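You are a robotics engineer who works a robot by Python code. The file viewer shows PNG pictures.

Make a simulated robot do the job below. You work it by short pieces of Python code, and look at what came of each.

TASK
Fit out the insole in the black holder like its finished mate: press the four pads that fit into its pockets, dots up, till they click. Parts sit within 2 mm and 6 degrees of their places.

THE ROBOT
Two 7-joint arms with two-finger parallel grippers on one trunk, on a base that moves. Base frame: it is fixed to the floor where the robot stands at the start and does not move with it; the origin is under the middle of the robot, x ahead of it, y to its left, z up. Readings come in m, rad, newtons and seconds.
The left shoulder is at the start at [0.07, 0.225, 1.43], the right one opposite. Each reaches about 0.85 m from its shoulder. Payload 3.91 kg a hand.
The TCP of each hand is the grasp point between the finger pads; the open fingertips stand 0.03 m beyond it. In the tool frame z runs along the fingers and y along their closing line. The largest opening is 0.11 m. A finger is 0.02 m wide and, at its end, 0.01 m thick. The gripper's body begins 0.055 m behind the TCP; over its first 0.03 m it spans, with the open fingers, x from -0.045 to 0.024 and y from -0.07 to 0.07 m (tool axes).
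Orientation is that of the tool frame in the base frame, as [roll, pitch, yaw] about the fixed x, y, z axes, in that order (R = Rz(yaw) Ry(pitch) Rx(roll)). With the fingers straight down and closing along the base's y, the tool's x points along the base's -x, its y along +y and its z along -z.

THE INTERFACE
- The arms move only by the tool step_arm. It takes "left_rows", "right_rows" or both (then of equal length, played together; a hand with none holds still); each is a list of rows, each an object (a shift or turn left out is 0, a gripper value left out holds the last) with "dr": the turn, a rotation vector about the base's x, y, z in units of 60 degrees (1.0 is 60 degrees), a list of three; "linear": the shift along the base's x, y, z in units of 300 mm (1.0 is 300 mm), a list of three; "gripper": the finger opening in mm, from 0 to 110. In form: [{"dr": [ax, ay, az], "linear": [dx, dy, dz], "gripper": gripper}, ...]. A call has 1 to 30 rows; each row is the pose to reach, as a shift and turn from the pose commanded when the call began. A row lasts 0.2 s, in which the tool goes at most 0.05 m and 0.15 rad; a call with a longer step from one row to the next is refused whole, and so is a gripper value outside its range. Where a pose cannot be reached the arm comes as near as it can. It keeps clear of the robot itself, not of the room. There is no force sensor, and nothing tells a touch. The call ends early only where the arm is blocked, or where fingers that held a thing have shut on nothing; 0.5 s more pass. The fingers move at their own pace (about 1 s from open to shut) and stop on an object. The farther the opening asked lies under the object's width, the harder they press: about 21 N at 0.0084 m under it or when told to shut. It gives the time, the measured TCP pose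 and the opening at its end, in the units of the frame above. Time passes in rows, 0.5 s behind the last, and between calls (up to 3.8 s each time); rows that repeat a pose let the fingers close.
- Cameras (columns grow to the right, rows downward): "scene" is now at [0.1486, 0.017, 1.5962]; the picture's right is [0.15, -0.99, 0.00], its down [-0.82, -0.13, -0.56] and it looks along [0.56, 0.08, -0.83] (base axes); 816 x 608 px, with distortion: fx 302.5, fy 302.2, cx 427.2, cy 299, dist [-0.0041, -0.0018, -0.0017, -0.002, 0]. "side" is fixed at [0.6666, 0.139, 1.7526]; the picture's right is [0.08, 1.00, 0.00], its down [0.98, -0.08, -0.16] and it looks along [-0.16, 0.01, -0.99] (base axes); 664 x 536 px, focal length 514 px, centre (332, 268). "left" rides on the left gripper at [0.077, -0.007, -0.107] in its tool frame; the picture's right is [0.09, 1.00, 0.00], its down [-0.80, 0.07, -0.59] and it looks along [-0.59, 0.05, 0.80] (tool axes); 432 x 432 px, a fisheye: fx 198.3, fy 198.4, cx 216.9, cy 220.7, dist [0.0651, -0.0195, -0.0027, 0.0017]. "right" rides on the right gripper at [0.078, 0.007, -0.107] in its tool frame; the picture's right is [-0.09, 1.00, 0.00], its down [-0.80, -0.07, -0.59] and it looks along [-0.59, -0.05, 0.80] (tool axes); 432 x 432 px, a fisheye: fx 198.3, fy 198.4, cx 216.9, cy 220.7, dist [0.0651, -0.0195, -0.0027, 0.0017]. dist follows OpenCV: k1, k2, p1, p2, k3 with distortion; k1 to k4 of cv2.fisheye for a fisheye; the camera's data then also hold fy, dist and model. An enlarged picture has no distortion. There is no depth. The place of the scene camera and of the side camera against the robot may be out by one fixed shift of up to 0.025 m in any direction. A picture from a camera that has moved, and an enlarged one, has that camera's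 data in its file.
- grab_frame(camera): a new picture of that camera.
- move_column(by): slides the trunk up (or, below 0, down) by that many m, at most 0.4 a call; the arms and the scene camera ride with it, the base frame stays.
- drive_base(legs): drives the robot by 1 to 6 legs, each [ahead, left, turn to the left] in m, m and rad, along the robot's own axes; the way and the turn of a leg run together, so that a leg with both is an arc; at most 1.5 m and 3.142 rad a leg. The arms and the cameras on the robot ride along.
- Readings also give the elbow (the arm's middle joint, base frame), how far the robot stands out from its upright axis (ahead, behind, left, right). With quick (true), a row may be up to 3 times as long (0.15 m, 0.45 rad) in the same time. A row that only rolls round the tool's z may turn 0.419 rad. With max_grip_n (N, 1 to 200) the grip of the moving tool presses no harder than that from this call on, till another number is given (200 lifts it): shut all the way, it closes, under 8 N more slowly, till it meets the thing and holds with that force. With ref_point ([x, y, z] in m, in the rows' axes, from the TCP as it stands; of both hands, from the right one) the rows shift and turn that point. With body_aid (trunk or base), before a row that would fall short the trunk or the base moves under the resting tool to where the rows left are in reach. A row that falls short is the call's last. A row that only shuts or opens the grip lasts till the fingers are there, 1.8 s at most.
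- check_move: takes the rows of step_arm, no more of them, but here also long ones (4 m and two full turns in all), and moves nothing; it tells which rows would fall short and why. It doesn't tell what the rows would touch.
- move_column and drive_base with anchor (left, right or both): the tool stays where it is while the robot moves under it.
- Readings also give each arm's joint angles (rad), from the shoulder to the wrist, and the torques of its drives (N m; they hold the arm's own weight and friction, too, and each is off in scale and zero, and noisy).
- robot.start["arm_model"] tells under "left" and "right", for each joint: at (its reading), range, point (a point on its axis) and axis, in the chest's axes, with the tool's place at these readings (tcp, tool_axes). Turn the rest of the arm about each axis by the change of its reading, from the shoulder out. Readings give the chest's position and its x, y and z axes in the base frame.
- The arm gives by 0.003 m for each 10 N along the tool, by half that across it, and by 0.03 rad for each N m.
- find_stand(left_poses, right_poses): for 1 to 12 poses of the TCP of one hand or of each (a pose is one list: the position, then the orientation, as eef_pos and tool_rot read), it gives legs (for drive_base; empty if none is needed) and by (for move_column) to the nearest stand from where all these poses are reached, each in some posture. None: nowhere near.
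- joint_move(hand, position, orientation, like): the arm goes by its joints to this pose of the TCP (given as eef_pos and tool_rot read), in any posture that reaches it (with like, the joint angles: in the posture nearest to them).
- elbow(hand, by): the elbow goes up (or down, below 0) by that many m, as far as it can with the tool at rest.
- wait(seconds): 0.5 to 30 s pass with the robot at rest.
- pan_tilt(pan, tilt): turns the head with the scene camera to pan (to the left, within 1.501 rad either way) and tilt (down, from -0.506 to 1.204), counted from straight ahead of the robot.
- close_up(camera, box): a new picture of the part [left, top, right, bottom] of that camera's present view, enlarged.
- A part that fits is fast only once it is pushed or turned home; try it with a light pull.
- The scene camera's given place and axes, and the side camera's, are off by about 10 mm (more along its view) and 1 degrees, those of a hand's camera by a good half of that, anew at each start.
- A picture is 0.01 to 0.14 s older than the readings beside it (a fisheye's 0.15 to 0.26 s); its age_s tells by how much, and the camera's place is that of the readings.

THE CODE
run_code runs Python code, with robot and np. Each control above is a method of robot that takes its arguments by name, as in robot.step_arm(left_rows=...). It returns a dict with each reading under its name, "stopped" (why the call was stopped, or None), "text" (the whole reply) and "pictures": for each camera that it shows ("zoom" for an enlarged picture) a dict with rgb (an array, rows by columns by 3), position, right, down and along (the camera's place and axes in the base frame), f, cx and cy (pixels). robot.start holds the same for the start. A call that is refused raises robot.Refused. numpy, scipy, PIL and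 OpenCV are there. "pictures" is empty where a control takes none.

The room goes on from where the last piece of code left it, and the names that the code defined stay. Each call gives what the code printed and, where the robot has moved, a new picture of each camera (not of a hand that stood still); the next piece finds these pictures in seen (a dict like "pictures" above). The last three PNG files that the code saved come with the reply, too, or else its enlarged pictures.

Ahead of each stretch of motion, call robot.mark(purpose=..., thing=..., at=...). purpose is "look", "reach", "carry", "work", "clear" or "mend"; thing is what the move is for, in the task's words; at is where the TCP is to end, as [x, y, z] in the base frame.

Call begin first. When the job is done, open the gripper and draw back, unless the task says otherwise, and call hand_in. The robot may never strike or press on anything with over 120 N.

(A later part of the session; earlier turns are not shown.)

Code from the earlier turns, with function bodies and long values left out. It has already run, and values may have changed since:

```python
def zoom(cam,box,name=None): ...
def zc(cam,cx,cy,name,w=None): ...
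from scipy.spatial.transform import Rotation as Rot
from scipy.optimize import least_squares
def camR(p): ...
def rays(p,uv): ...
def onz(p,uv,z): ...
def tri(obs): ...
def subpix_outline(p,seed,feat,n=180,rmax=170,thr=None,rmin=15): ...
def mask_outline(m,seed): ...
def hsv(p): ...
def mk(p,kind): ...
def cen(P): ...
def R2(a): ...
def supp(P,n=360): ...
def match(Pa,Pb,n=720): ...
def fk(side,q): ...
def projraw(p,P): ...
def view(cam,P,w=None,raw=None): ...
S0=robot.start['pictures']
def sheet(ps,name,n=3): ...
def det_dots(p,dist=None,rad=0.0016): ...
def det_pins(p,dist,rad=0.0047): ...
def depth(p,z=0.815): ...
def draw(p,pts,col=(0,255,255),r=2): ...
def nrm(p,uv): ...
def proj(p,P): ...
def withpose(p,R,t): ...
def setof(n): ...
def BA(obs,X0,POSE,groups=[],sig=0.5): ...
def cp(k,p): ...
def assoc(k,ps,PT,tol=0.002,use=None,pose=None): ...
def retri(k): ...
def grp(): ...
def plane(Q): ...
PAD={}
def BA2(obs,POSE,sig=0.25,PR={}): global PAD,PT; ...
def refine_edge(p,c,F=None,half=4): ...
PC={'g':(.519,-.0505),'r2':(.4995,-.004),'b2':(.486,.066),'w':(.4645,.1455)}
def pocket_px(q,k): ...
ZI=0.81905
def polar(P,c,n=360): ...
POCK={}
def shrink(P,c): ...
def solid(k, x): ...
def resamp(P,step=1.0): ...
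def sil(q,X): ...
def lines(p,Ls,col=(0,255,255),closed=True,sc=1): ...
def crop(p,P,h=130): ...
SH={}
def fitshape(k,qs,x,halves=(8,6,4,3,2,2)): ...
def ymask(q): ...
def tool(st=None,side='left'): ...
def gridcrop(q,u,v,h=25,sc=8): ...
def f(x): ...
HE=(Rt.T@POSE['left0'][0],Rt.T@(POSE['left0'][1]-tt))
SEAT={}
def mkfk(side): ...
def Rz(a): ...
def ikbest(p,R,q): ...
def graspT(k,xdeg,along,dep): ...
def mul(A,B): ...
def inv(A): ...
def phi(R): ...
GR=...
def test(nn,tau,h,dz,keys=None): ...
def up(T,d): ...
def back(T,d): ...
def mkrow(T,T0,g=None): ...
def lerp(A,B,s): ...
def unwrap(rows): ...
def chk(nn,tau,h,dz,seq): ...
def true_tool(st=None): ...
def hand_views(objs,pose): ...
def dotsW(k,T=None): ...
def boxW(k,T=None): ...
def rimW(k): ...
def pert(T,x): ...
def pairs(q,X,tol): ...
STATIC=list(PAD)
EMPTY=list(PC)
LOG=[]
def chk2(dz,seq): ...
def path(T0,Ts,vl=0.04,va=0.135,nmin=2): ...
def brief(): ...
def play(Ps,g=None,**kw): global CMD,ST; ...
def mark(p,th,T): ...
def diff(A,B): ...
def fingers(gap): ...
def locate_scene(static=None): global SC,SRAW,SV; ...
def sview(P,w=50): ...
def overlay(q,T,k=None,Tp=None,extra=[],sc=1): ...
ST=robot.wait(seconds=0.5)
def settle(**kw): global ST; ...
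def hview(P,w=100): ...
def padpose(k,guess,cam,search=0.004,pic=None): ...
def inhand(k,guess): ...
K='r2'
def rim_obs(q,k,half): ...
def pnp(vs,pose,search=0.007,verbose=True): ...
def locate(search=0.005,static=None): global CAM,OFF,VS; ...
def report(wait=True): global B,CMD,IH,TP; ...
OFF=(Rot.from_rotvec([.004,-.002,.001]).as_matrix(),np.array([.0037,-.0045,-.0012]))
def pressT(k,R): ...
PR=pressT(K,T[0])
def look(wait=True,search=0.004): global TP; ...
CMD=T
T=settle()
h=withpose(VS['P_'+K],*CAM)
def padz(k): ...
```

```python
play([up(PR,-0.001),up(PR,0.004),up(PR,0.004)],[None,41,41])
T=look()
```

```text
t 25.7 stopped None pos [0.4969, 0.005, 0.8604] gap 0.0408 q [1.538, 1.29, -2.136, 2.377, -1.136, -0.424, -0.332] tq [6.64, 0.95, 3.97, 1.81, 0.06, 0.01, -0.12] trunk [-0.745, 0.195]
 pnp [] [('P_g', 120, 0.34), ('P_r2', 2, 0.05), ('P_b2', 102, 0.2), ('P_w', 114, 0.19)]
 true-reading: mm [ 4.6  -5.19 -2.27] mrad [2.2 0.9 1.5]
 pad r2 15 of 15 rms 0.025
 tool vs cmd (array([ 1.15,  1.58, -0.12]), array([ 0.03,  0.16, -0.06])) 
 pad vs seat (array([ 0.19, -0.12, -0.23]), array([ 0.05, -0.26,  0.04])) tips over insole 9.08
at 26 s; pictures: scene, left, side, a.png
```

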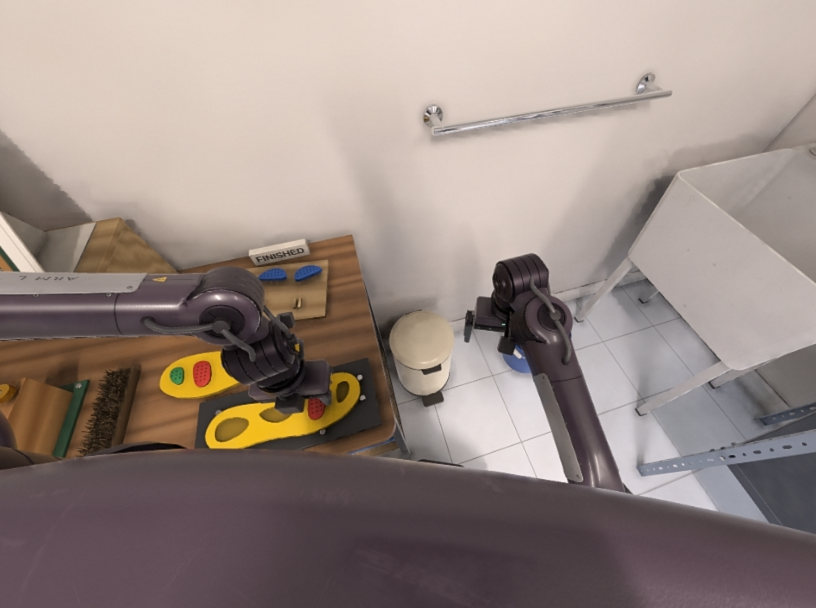

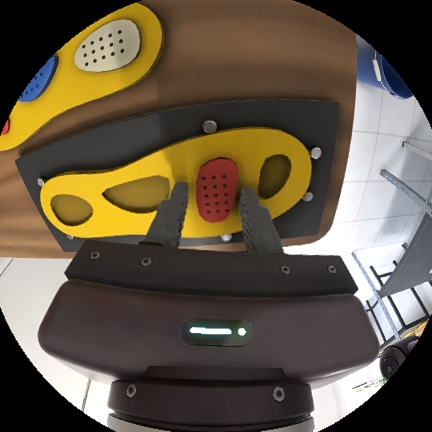

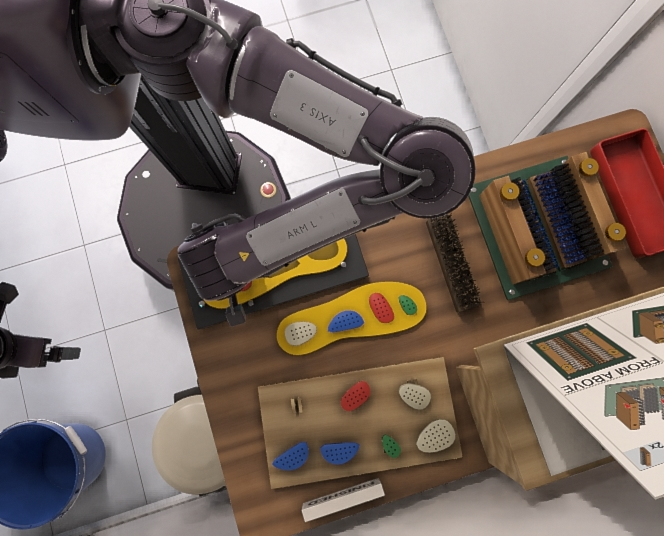

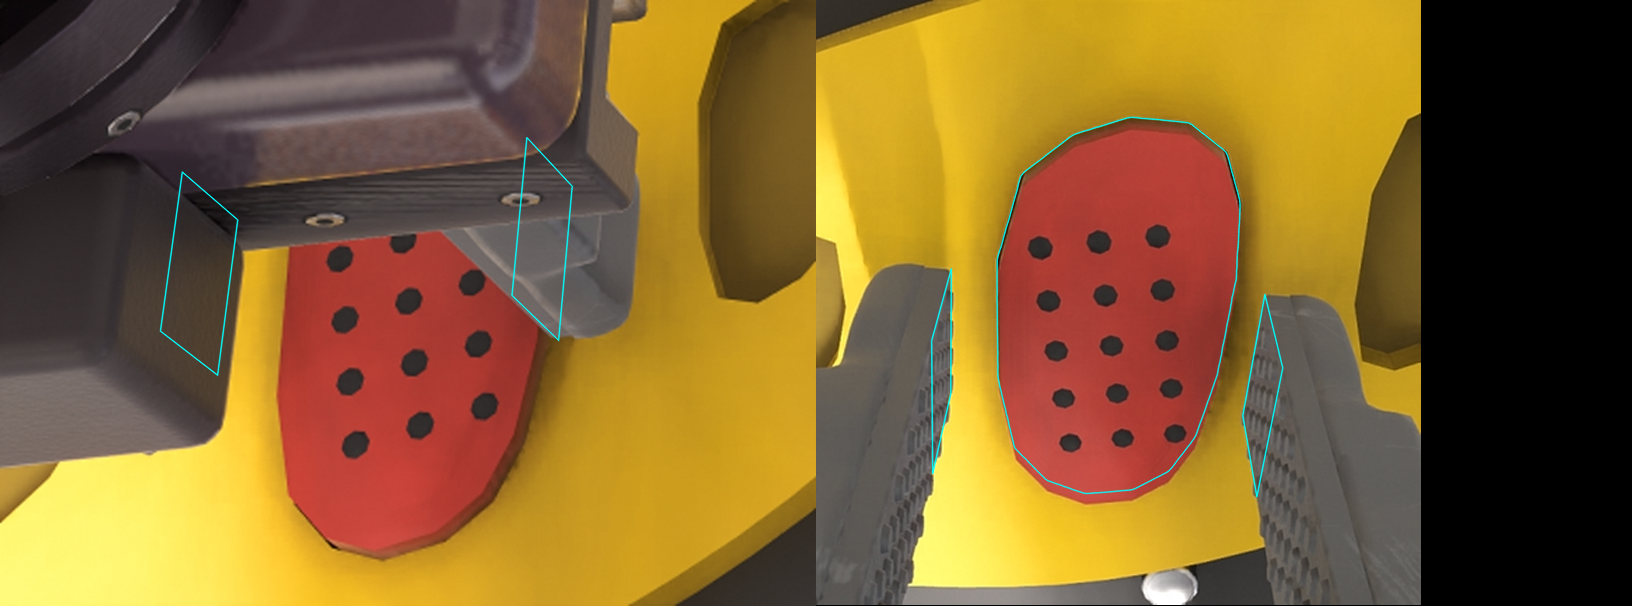

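```python
CMD=lerp(CMD,T,0.7)
def pull(gk,gap):
    global CMD
    P=mul(SEAT[K],GR[gk]);P=(P[0],np.r_[P[1][:2],ZI+0.03+(0.0015 if K=='b2' else 0.0008)])
    play([up(P,0.003),P,P,up(P,0.001),up(P,0.002),up(P,0.003)],[gap,gap,0,0,0,0] if False else [gap,gap]+[GR[gk][2]*1000-6]*4,max_grip_n=3)
    return look()
T=pull('r2',41)
```

```text
t 28.7 stopped None pos [0.4978, 0.0026, 0.8528] gap 0.0331 q [1.518, 1.274, -2.138, 2.358, -1.117, -0.431, -0.34] tq [7.11, 0.84, 4.39, 2.28, -0.01, -0.06, -0.07] trunk [-0.745, 0.195]
 pnp [] [('P_g', 120, 0.39), ('P_r2', 2, 0.02), ('P_b2', 116, 0.22), ('P_w', 78, 0.22)]
 true-reading: mm [ 4.8  -4.1  -3.23] mrad [5.  6.9 0.3]
 pad r2 15 of 15 rms 0.029
 tool vs cmd (array([-0.23, -0.17, -3.28]), array([ 0.19,  0.56, -0.11])) 
 pad vs seat (array([ 0.25, -0.1 , -0.13]), array([ 0.07, -0.37,  0.05])) tips over insole 0.52
at 29 s; pictures: scene, left, side, a.png
```

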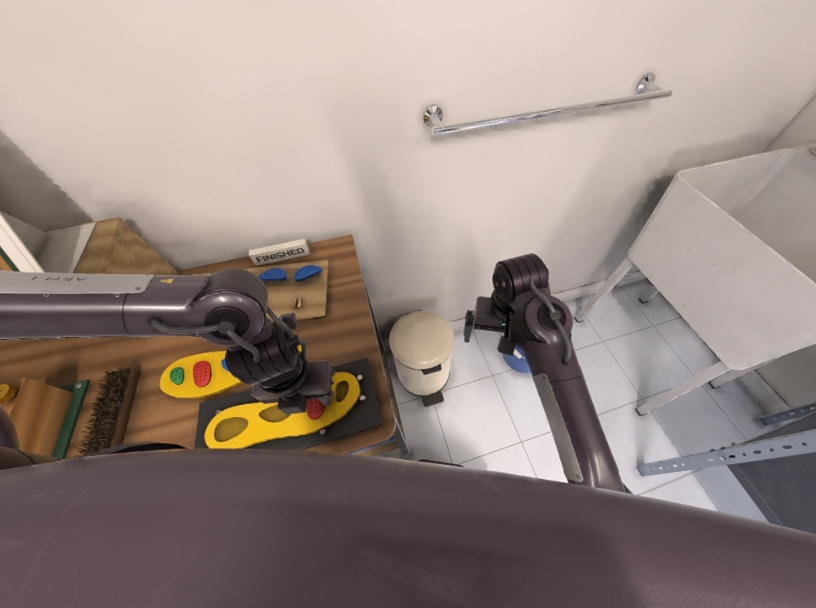

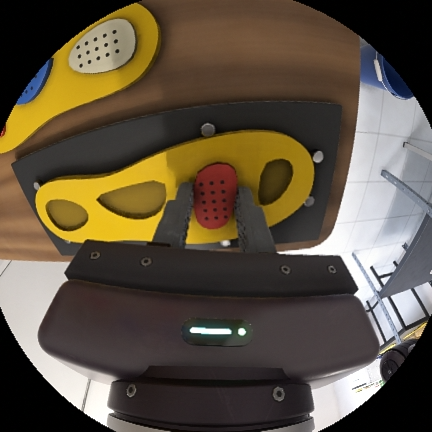

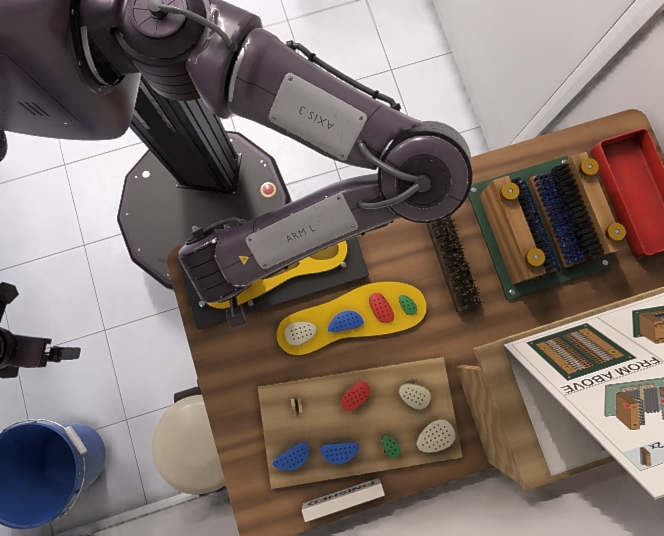

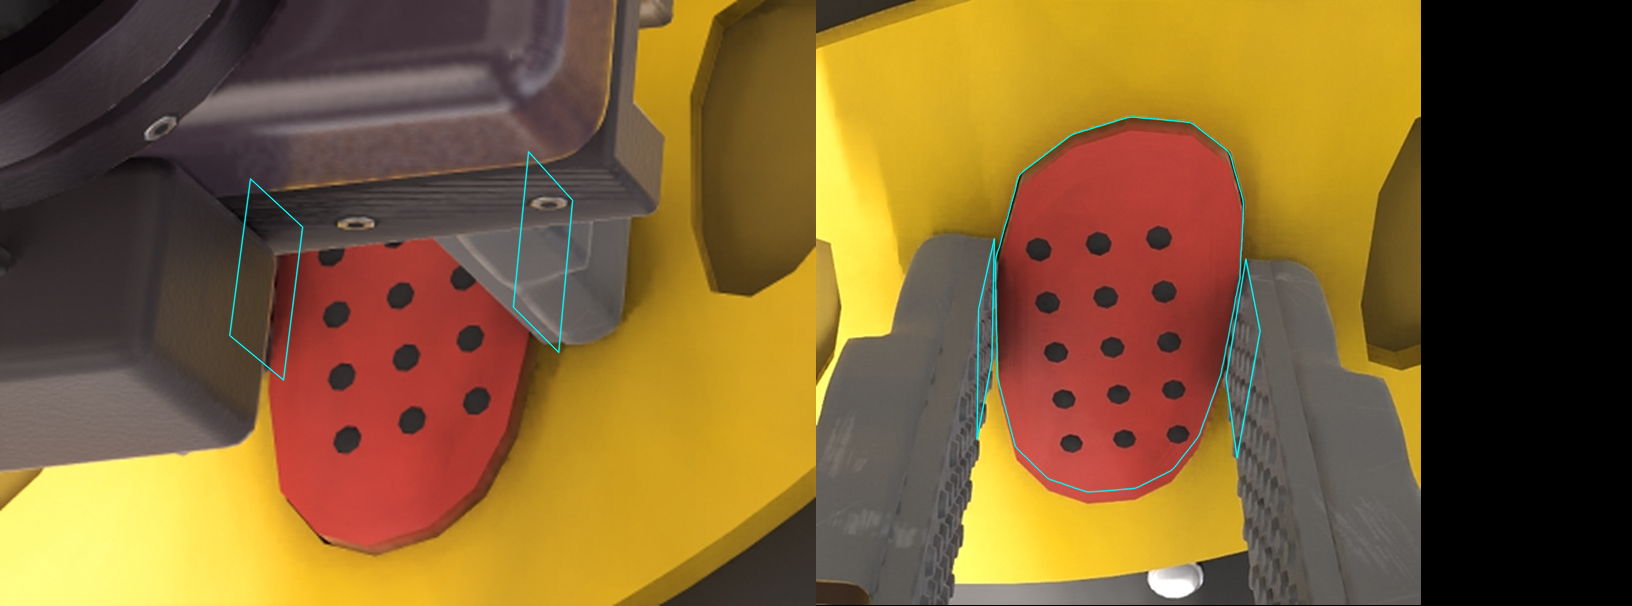

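```python
def done(k):
    PAD[k]=TP;EMPTY.remove(k)
RED=TP;done('r2')
P0=up(CMD,-0.0025);mark('clear','red pad',up(P0,0.012))
play([P0,P0,up(P0,0.004),up(P0,0.012)],[None,41,41,41],max_grip_n=14)
K='w';GR['w_']=graspT('w',-90,0.0,0.0060);G=mul(PAD[K],GR['w_']);mark('reach','white pad',G)
A1=up(CMD,0.015);G1=back(G,0.04)
play(path(CMD,[up(lerp(A1,G1,.5),0.008),G1,back(G,0.014)]),68)
T=settle();print(diff(T,CMD))
h=withpose(VS[K],*CAM);q=cp('side',view('side',[0.52,-0.03,.82],raw=cp('side',S0['side'])))
sheet([lines(q,[proj(q,rimW(k)) for k in PC]),overlay(h,T,K,sc=1.4)],'a.png')
```

```text
t 30.8 stopped None pos [0.4988, 0.0016, 0.8652] gap 0.0406 q [1.539, 1.281, -2.115, 2.382, -1.155, -0.41, -0.311] tq [7.27, 1.0, 4.32, 1.95, -0.01, 0.03, -0.04] trunk [-0.745, 0.195]
 t 34.3 stopped None pos [0.7445, 0.2984, 0.8597] gap 0.068 q [1.375, 0.696, -2.529, 0.314, -1.321, 0.948, -2.22] tq [16.0, 3.71, -0.14, -6.16, -0.37, -0.11, -0.03] trunk [-0.745, 0.195]
 pnp [('w', 15, 0.33), ('g', 7, 0.25), ('r1', 15, 0.12), ('W', 27, 0.07), ('mb', 17, 0.19), ('mw', 6, 0.18)] [('P_b2', 112, 0.87)]
 true-reading: mm [ 3.22 -1.89 -1.04] mrad [1.1 0.1 3.8]
(array([-0.2 ,  2.91, -0.44]), array([0.22, 0.2 , 0.13]))
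at 35 s; pictures: scene, left, side, a.png
```

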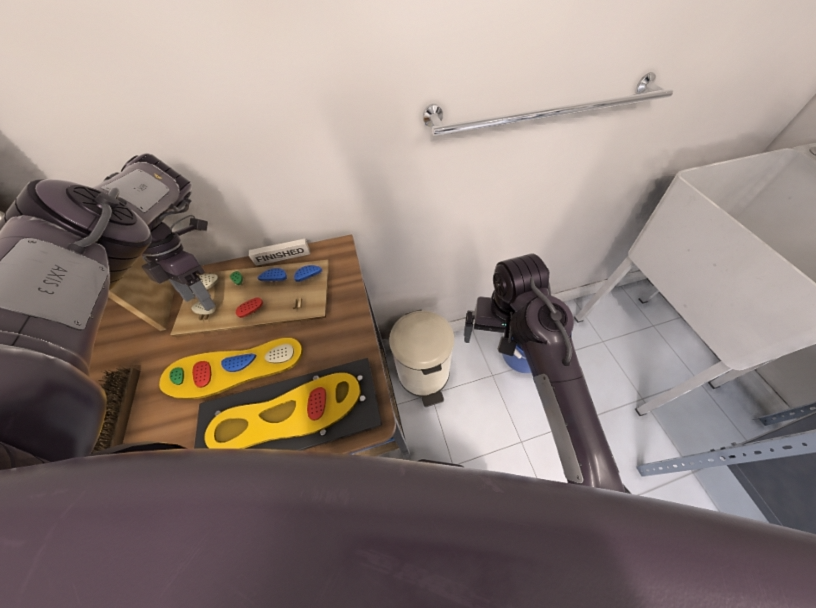

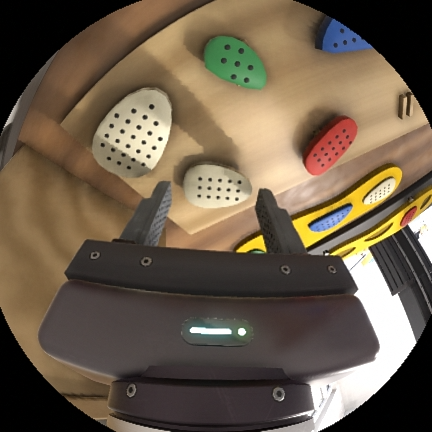

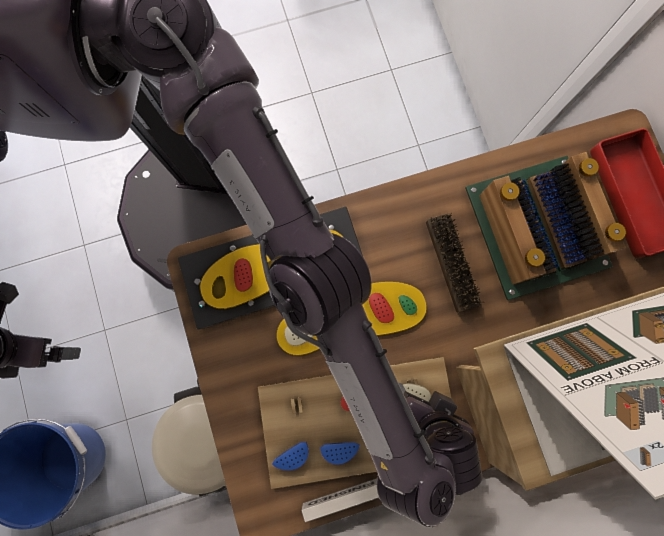

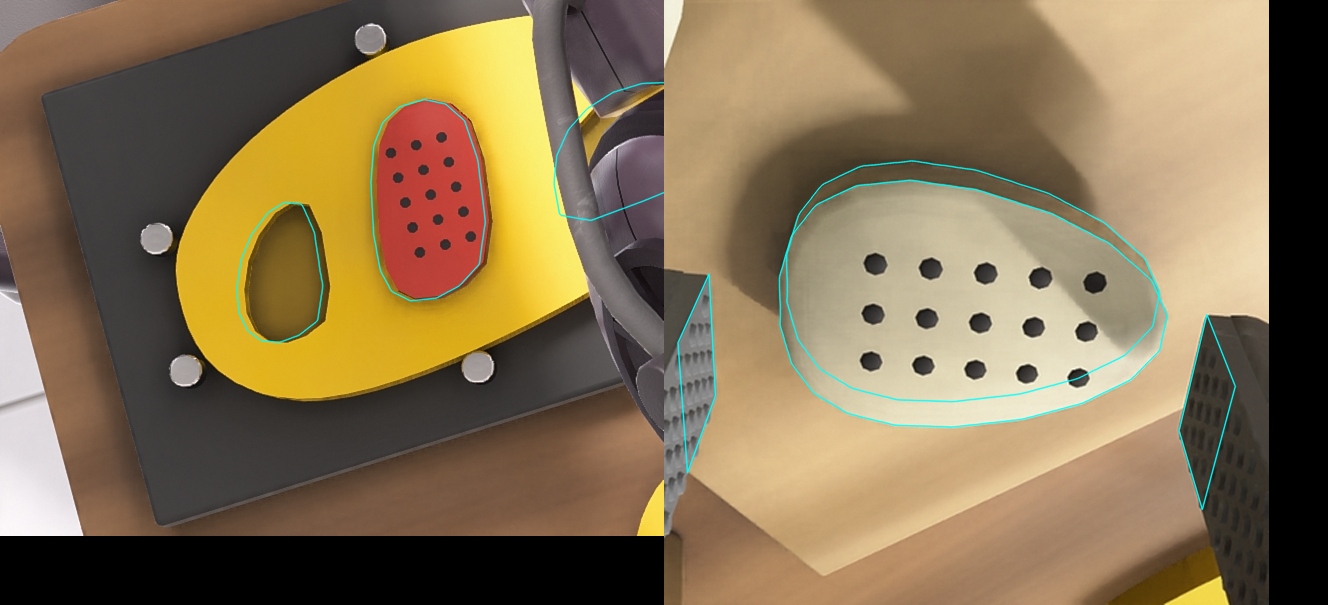

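```python
DONE=['r2']
def locate(search=0.005,where=None):
    global OFF,VS,CAM
    pose=mul(true_tool(),HE);where=where or ('ins' if true_tool()[1][0]<0.6 else 'board')
    if where=='board': objs={k:(boxW(k) if k==K else dotsW(k)) for k in STATIC}
    else: objs={**{k:dotsW(k) for k in DONE},**{'P_'+k:rimW(k)[::10] for k in EMPTY}}
    VS=hand_views(objs,pose);CAM=pnp(VS,pose,search);T=mul(CAM,inv(HE));R,t=tool()
    OFF=(T[0]@R.T,T[1]-t);LOG.append((tool(),CAM,ST['left_joint angles']));print(' true-reading: mm',np.round(OFF[1]*1000,2),'mrad',np.round(Rot.from_matrix(OFF[0]).as_rotvec()*1000,1));return T
def insole_pose():
    global SC,SRAW,INS
    raw=robot.grab_frame(camera='scene')['pictures']['scene'];pose=SC;raw=withpose(raw,*pose)
    def get(tg):
        o={}
        for k,P in tg.items():
            p=withpose(view('scene',P,w=90,raw=raw),*pose);p['dots']=det_dots(p,(P-pose[1])@pose[0][:,2]);o[k]=p
        return o
    SC=pnp(get({k:PAD[k][1] for k in STATIC}),pose,0.004);print(' scene cam moved',diff(SC,pose));SRAW=withpose(raw,*SC)
    Si=pnp(get({**{k:PAD[k][1] for k in DONE},**{'P_'+k:np.r_[PC[k],ZI] for k in EMPTY}}),SC,0.004)
    INS=mul(SC,inv(Si))
    for k in PC: print(' ',k,diff(mul(INS,SEAT[k]),SEAT[k]))
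insole_pose()
T=locate()
sheet([sview([0.46,0.15,0.82],80),sview([0.51,-0.03,0.82],110)],'a.png')
```

```text
pnp [('w', 6, 0.45), ('g', 7, 0.16), ('r1', 15, 0.12), ('b2', 17, 0.12), ('b1', 17, 0.06), ('W', 11, 0.1), ('mg', 7, 0.23), ('mr', 15, 0.05), ('mb', 17, 0.09), ('mw', 15, 0.12)] []
 scene cam moved (array([-0.67,  1.29,  0.38]), array([-0.08, -0.04, -0.02]))
 pnp [('r2', 15, 0.47)] [('P_g', 120, 0.3), ('P_b2', 63, 0.41), ('P_w', 77, 0.24)]
  g (array([ 0.21,  2.29, -0.36]), array([ 0.11, -0.17,  0.25]))
  r2 (array([ 0.02,  2.2 , -0.34]), array([ 0.11, -0.17,  0.25]))
  b2 (array([-0.29,  2.14, -0.25]), array([ 0.11, -0.17,  0.25]))
  w (array([-0.62,  2.05, -0.17]), array([ 0.11, -0.17,  0.25]))
 pnp [('w', 15, 0.22), ('g', 7, 0.23), ('r1', 15, 0.14), ('W', 27, 0.08), ('mb', 17, 0.1), ('mw', 6, 0.05)] []
 true-reading: mm [ 3.23 -1.97 -0.96] mrad [2.4 0.5 3.7]
at 35 s; pictures: a.png
```

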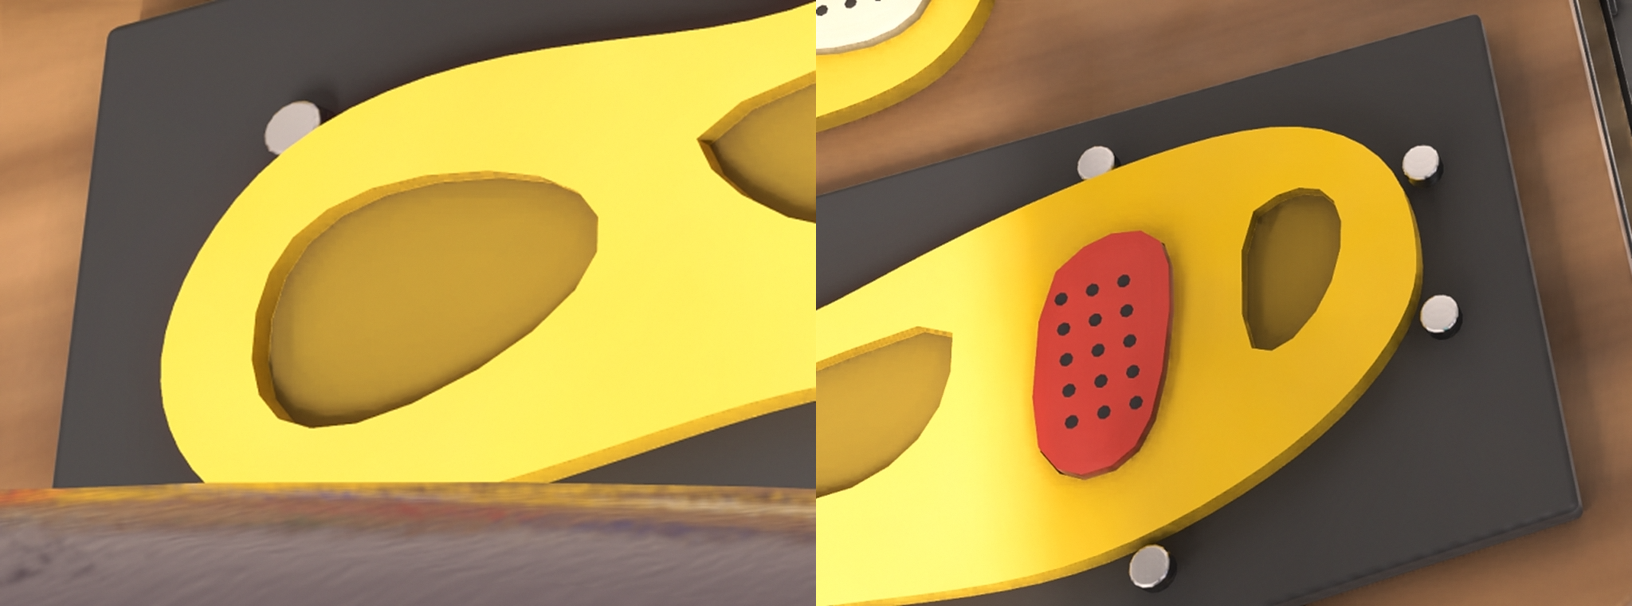

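```python
def apply_ins():
    global INS
    a=Rot.from_matrix(INS[0]).as_rotvec()[2];c=np.r_[PC['b2'],ZI];c2=INS[0]@c+INS[1];c2[2]=ZI;M=(Rz(a),c2-Rz(a)@c)
    for k in PC:
        SEAT[k]=mul(M,SEAT[k]);cc=(M[0]@np.r_[POCK[k][0],ZI]+M[1])[:2];POCK[k]=(cc,POCK[k][1]@R2(a).T);SH[k][0]-=a;PC[k]=tuple(cc)
        if k in DONE: PAD[k]=mul(M,PAD[k])
    INS=(np.eye(3),np.zeros(3))
apply_ins()
CMD=T
play(path(CMD,[G],vl=0.012),66)
T=settle();print(diff(T,G),G[0].T@(T[1]-G[1])*1000)
h=withpose(VS[K],*CAM);sheet([overlay(sview(PAD[K][1],70),T,K),overlay(h,T,K,sc=1.4)],'a.png')
```

```text
t 36.6 stopped None pos [0.7404, 0.2941, 0.8477] gap 0.0648 q [1.398, 0.749, -2.442, 0.414, -1.292, 0.84, -2.18] tq [15.46, 3.63, 0.1, -5.67, -0.47, 0.02, -0.07] trunk [-0.745, 0.195]
 pnp [('w', 15, 0.19), ('g', 7, 0.16), ('r1', 15, 0.07), ('W', 27, 0.06), ('mb', 17, 0.09), ('mw', 7, 0.11)] []
 true-reading: mm [ 2.68 -1.67 -2.23] mrad [ 1.8 -0.7  1.8]
(array([-0.88, -0.82,  0.7 ]), array([-0.21,  0.04,  0.09])) [-0.4722  1.2443 -0.3994]
at 37 s; pictures: scene, left, side, a.png
```

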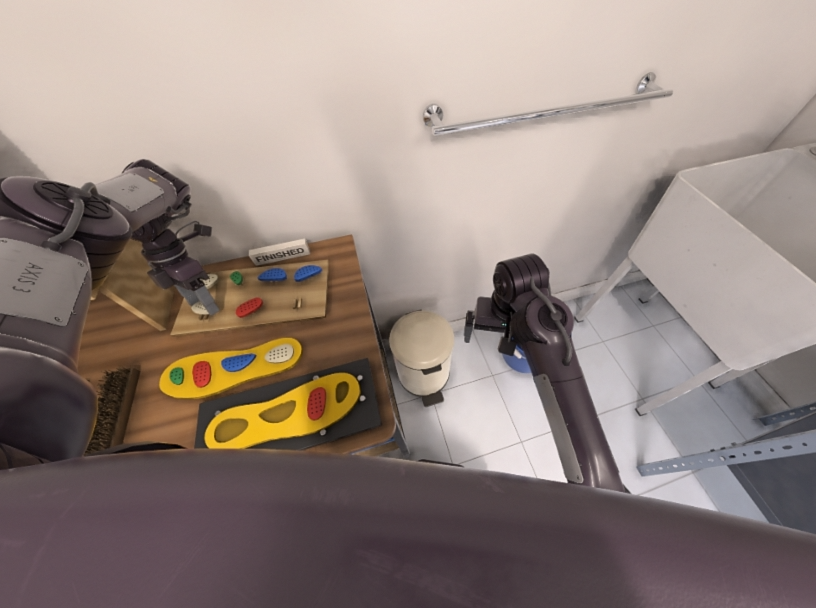

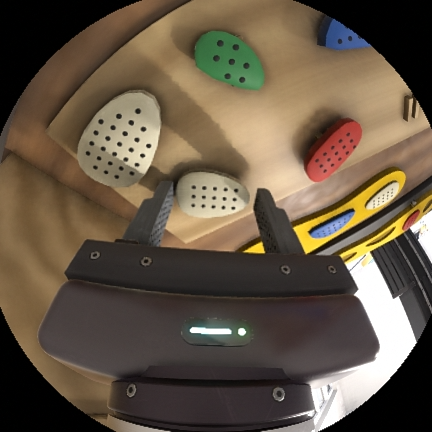

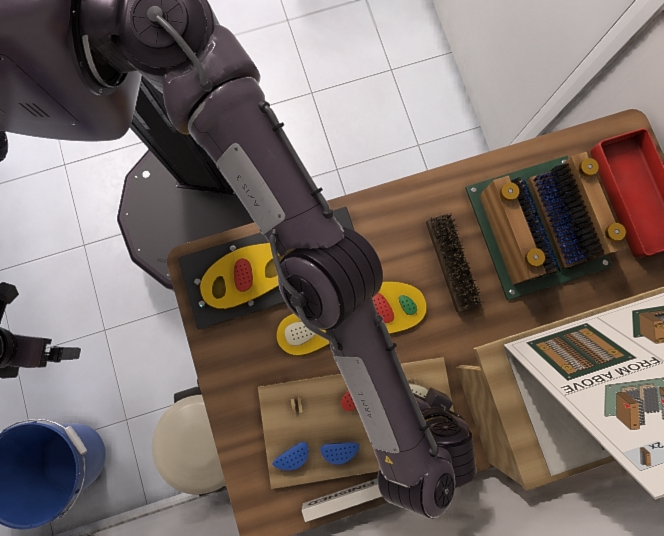

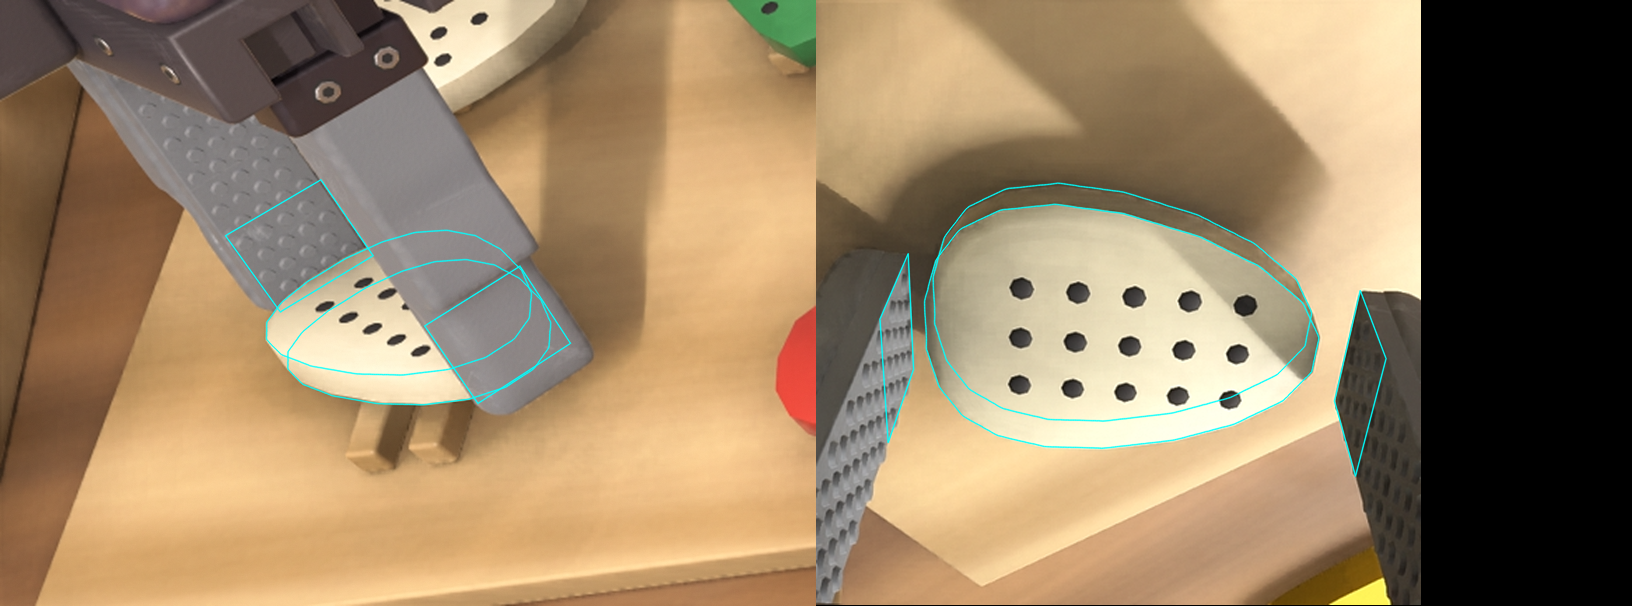

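```python
CMD=lerp(CMD,T,0.8)
play([G,G],[None,0],max_grip_n=14)
IH,q=inhand(K,inv(GR['w_']))
sheet([overlay(q,(np.eye(3),np.zeros(3)),K,IH,sc=1.6)],'a.png')
```

```text
t 38.6 stopped None pos [0.7402, 0.2964, 0.8473] gap 0.0574 q [1.398, 0.754, -2.426, 0.415, -1.293, 0.819, -2.182] tq [15.46, 3.33, 0.41, -5.71, -0.49, 0.07, -0.14] trunk [-0.745, 0.195]
 pad w 15 of 15 rms 0.031
 in hand vs guess (array([ 0.35, -0.1 , -0.45]), array([ 0.4 ,  0.01, -0.05]))
at 39 s; pictures: scene, left, side, a.png
```

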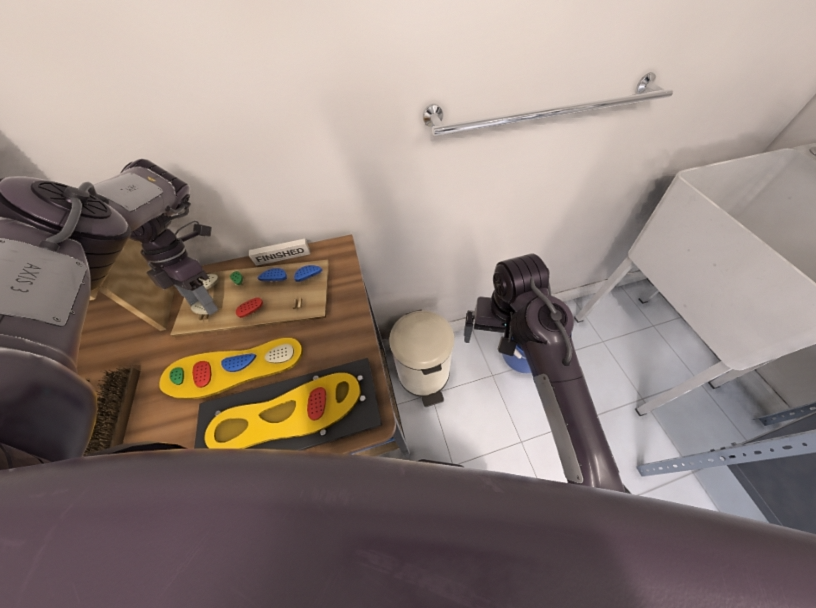

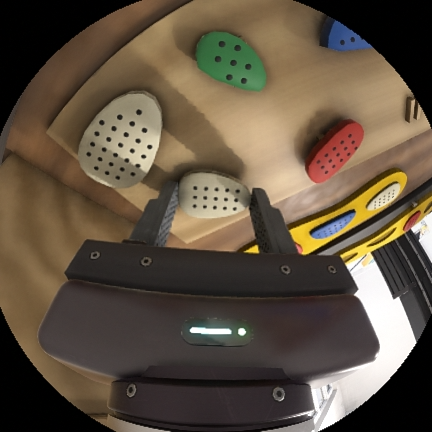

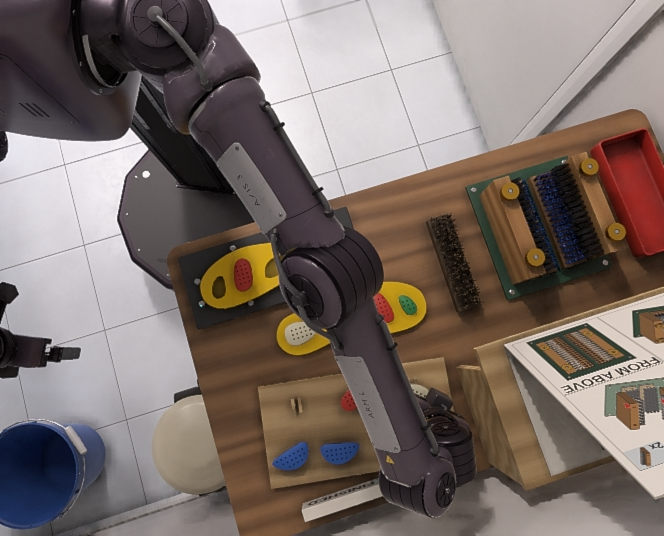

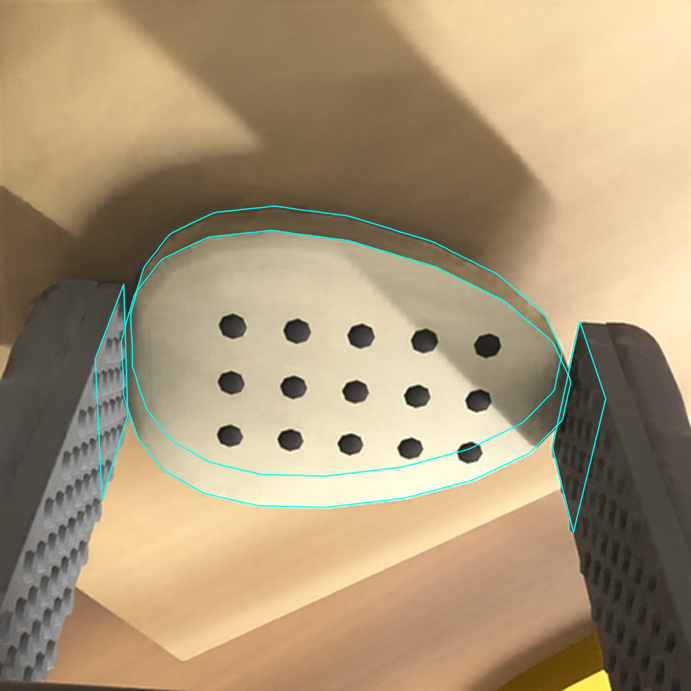

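```python
STATIC.remove(K)
B=mul(SEAT[K],inv(IH));mark('carry','white pad',B)
A1=(CMD[0],CMD[1]+[-0.002,-0.002,0.026]);B1=up(B,0.028)
play(path(CMD,[A1,up(lerp(A1,B1,.5),0.012),B1,up(B,0.009)]))
T=report()
```

```text
t 41.2 stopped None pos [0.4569, 0.1518, 0.859] gap 0.0574 q [1.478, 2.025, -2.089, 2.34, -1.077, -0.368, -0.927] tq [-0.55, 1.94, 4.0, 1.61, -0.07, -0.02, -0.09] trunk [-0.745, 0.195]
 pnp [('r2', 15, 0.1)] [('P_g', 120, 0.16), ('P_b2', 120, 0.23), ('P_w', 55, 0.13)]
 true-reading: mm [ 3.72 -4.13 -2.29] mrad [ 1.1 -2.7  6.8]
 pad w 15 of 15 rms 0.014
 in hand vs guess (array([-0.11,  0.01,  0.38]), array([-0.11, -0.13, -0.02]))
 tool vs cmd (array([-2.13, -1.9 , -0.09]), array([ 0.07, -0.11, -0.11])) 
 pad vs seat (array([-2.2 , -1.91,  8.54]), array([-0.06, -0.01, -0.08]))
at 42 s; pictures: scene, left, side, a.png
```

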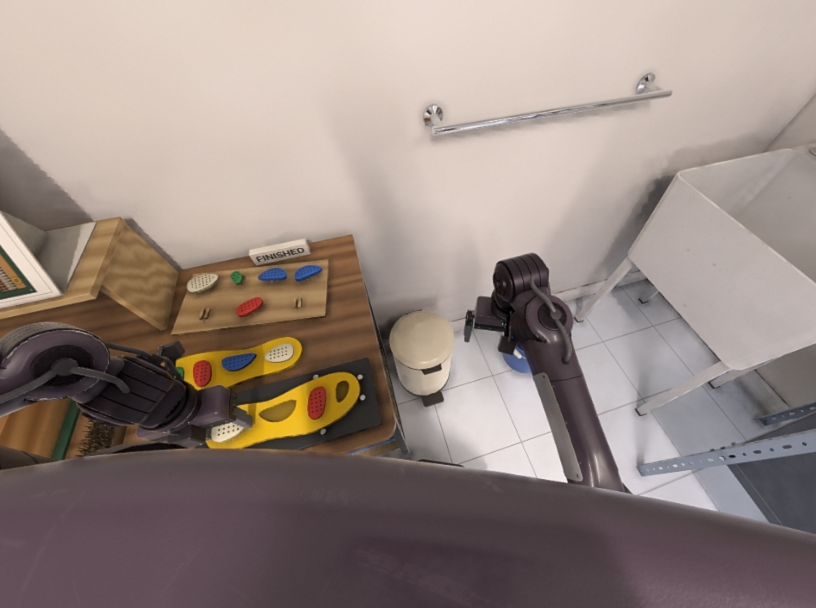

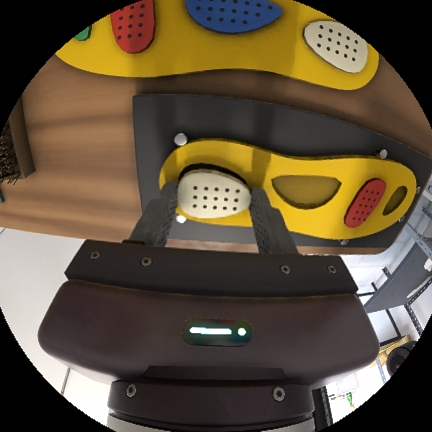

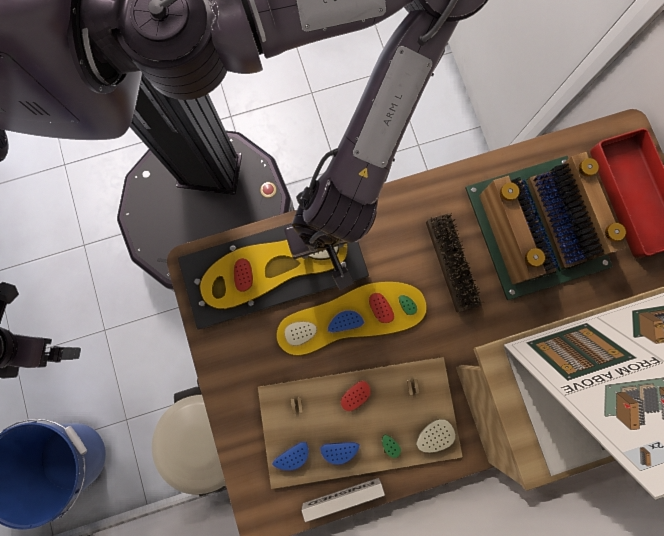

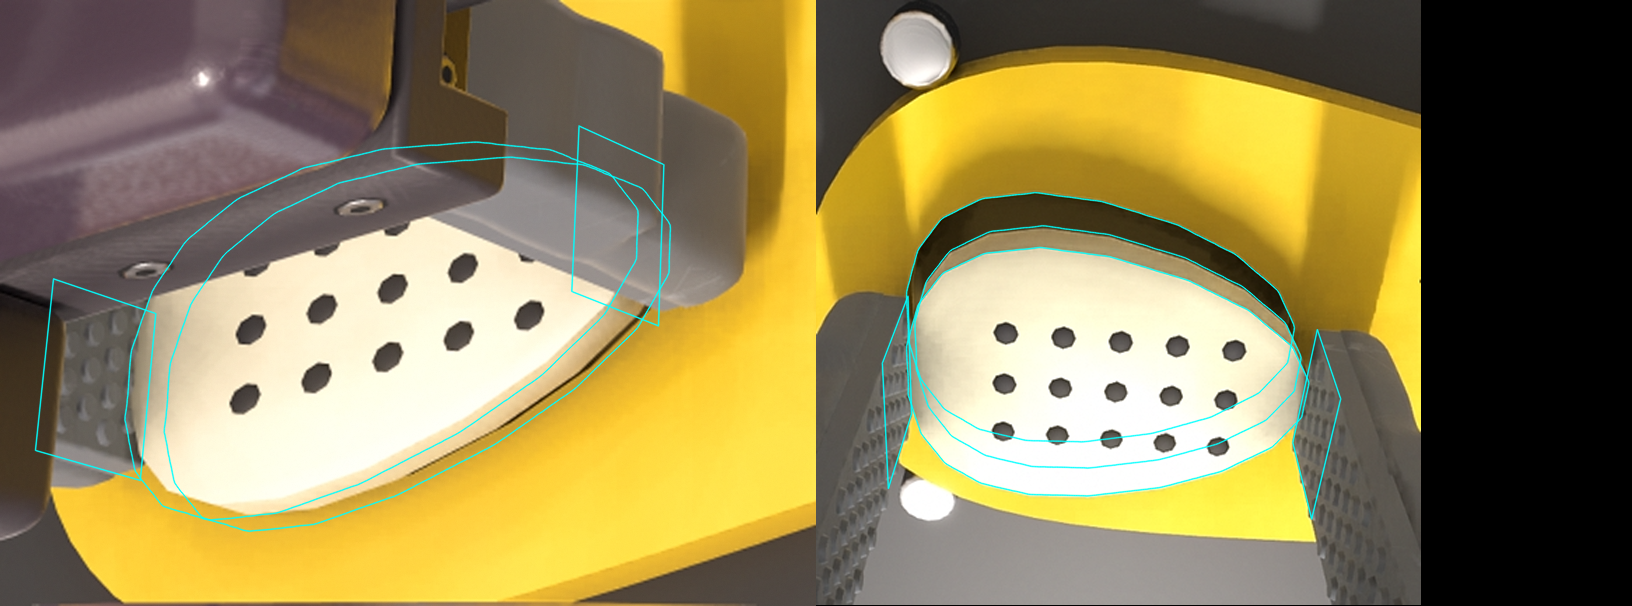

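```python
CMD=T
play([up(B,0.007),up(B,0.0053)]);T=report()
```

```text
t 43.2 stopped stopped in row 2 (right hand): the arm was blocked (arm near the robot's body); the commanded pose is now the measured one pos [0.4596, 0.1517, 0.8562] gap 0.0574 q [1.477, 2.012, -2.094, 2.33, -1.07, -0.37, -0.927] tq [0.48, 1.93, 4.33, 1.91, 0.03, -0.04, -0.08] trunk [-0.745, 0.195]
time: 43.2
left_eef_pos: [0.4596, 0.1517, 0.8562]
left_tool_rot: [3.135, 0.001, 0.229]
left_finger_gap: 0.0574
left_joint angles: [1.477, 2.012, -2.094, 2.33, -1.07, -0.37, -0.927]
left_joint torques: [0.48, 1.93, 4.33, 1.91, 0.03, -0.04, -0.08]
left_elbow: [0.2497, 0.3064, 1.2492]
right_eef_pos: [0.6031, -0.3603, 0.8466]
right_tool_rot: [3.141, -0.002, 2.936]
right_finger_gap: 0.1101
right_joint angles: [0.065, -0.056, -0.344, 1.782, -0.11, -1.864, 0.452]
right_joint torques: [7.2, -4.78, -0.31, 7.73, 0.05, 0.02, -0.04]
right_elbow: [0.2555, -0.4131, 0.9522]
left joints allow a turn about the tool's z of: [2.094, -4.014]
trunk travel left (down, up): [-0.745, 0.195]
robot x, y, heading: [0.1912, -0.1987, -0.202]
stands out: [0.487, 0.265, 0.576, 0.281]
chest position: [0.1924, -0.194, 1.2498]
chest axes: [[0.9791, -0.2033, -0.0019], [0.2033, 0.9791, -0.0018], [0.0023, 0.0014, 1.0]]
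head pan, tilt: [0.154, 0.97]
stopped in row 2 (right hand): the arm was blocked (arm near the robot's body); the commanded pose is now the measured one
Traceback (most recent call last):
  File "code53", line 3, in <module>
    play([up(B,0.007),up(B,0.0053)]);T=report()
    ~~~~^^^^^^^^^^^^^^^^^^^^^^^^^^^^
  File "code31", line 24, in play
    if ST['stopped']: print(ST['text']);raise RuntimeError('stopped')
                                        ^^^^^^^^^^^^^^^^^^^^^^^^^^^^^
RuntimeError: stopped
at 43 s; pictures: scene, side
```

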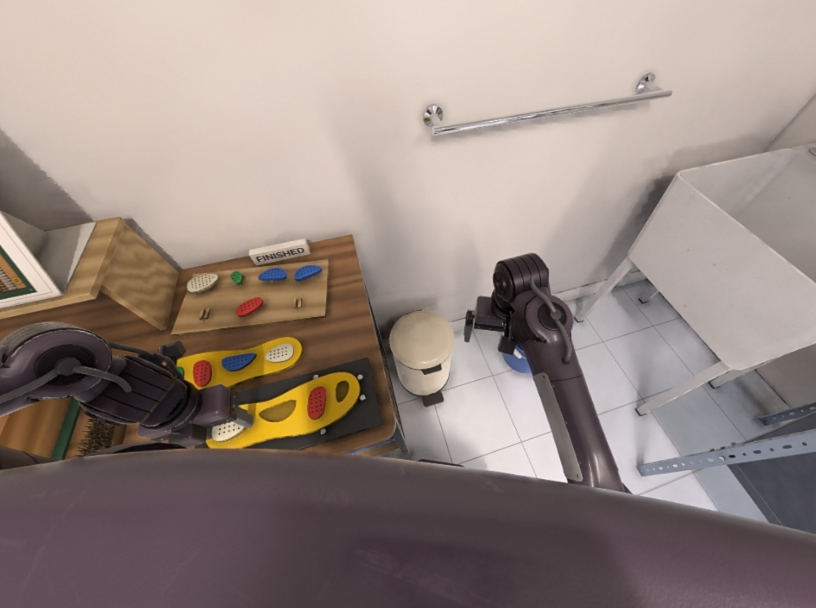

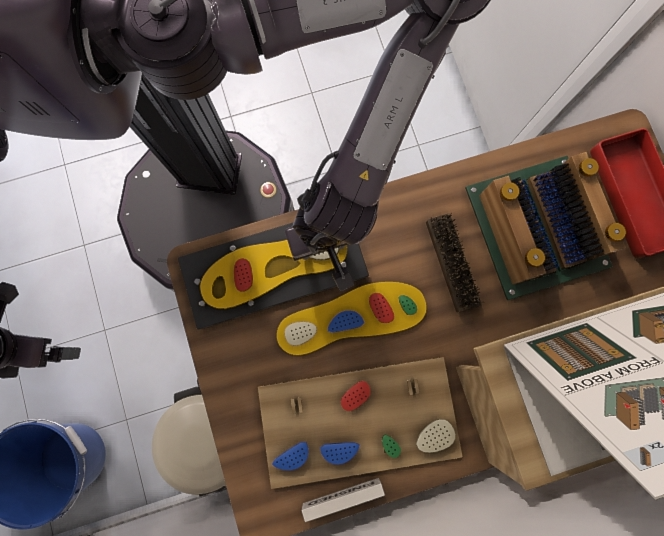

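```python
T=report(False)
CMD=T
print(robot.check_move(left_rows=[mkrow(up(B,z),CMD) for z in (0.005,0.003,0.0015,0.012,-0.006)])['text'])
print(robot.check_move(right_rows=[{'linear':[0,0,0.001]}])['text'])
```

```text
pnp [('r2', 15, 0.18)] [('P_g', 120, 0.14), ('P_b2', 117, 0.16), ('P_w', 49, 0.13)]
 true-reading: mm [ 2.85 -3.42 -1.84] mrad [ 1.9 -1.2  5.6]
 pad w 15 of 15 rms 0.019
 in hand vs guess (array([-0.01, -0.01,  0.03]), array([0.  , 0.04, 0.  ]))
 tool vs cmd (array([-0.07, -0.97,  0.89]), array([-0.02,  0.08, -0.15])) 
 pad vs seat (array([-0.11, -0.97,  6.16]), array([-0.01,  0.04, -0.15]))
every row is in reach
every row is in reach
at 43 s; pictures: scene, side, a.png
```

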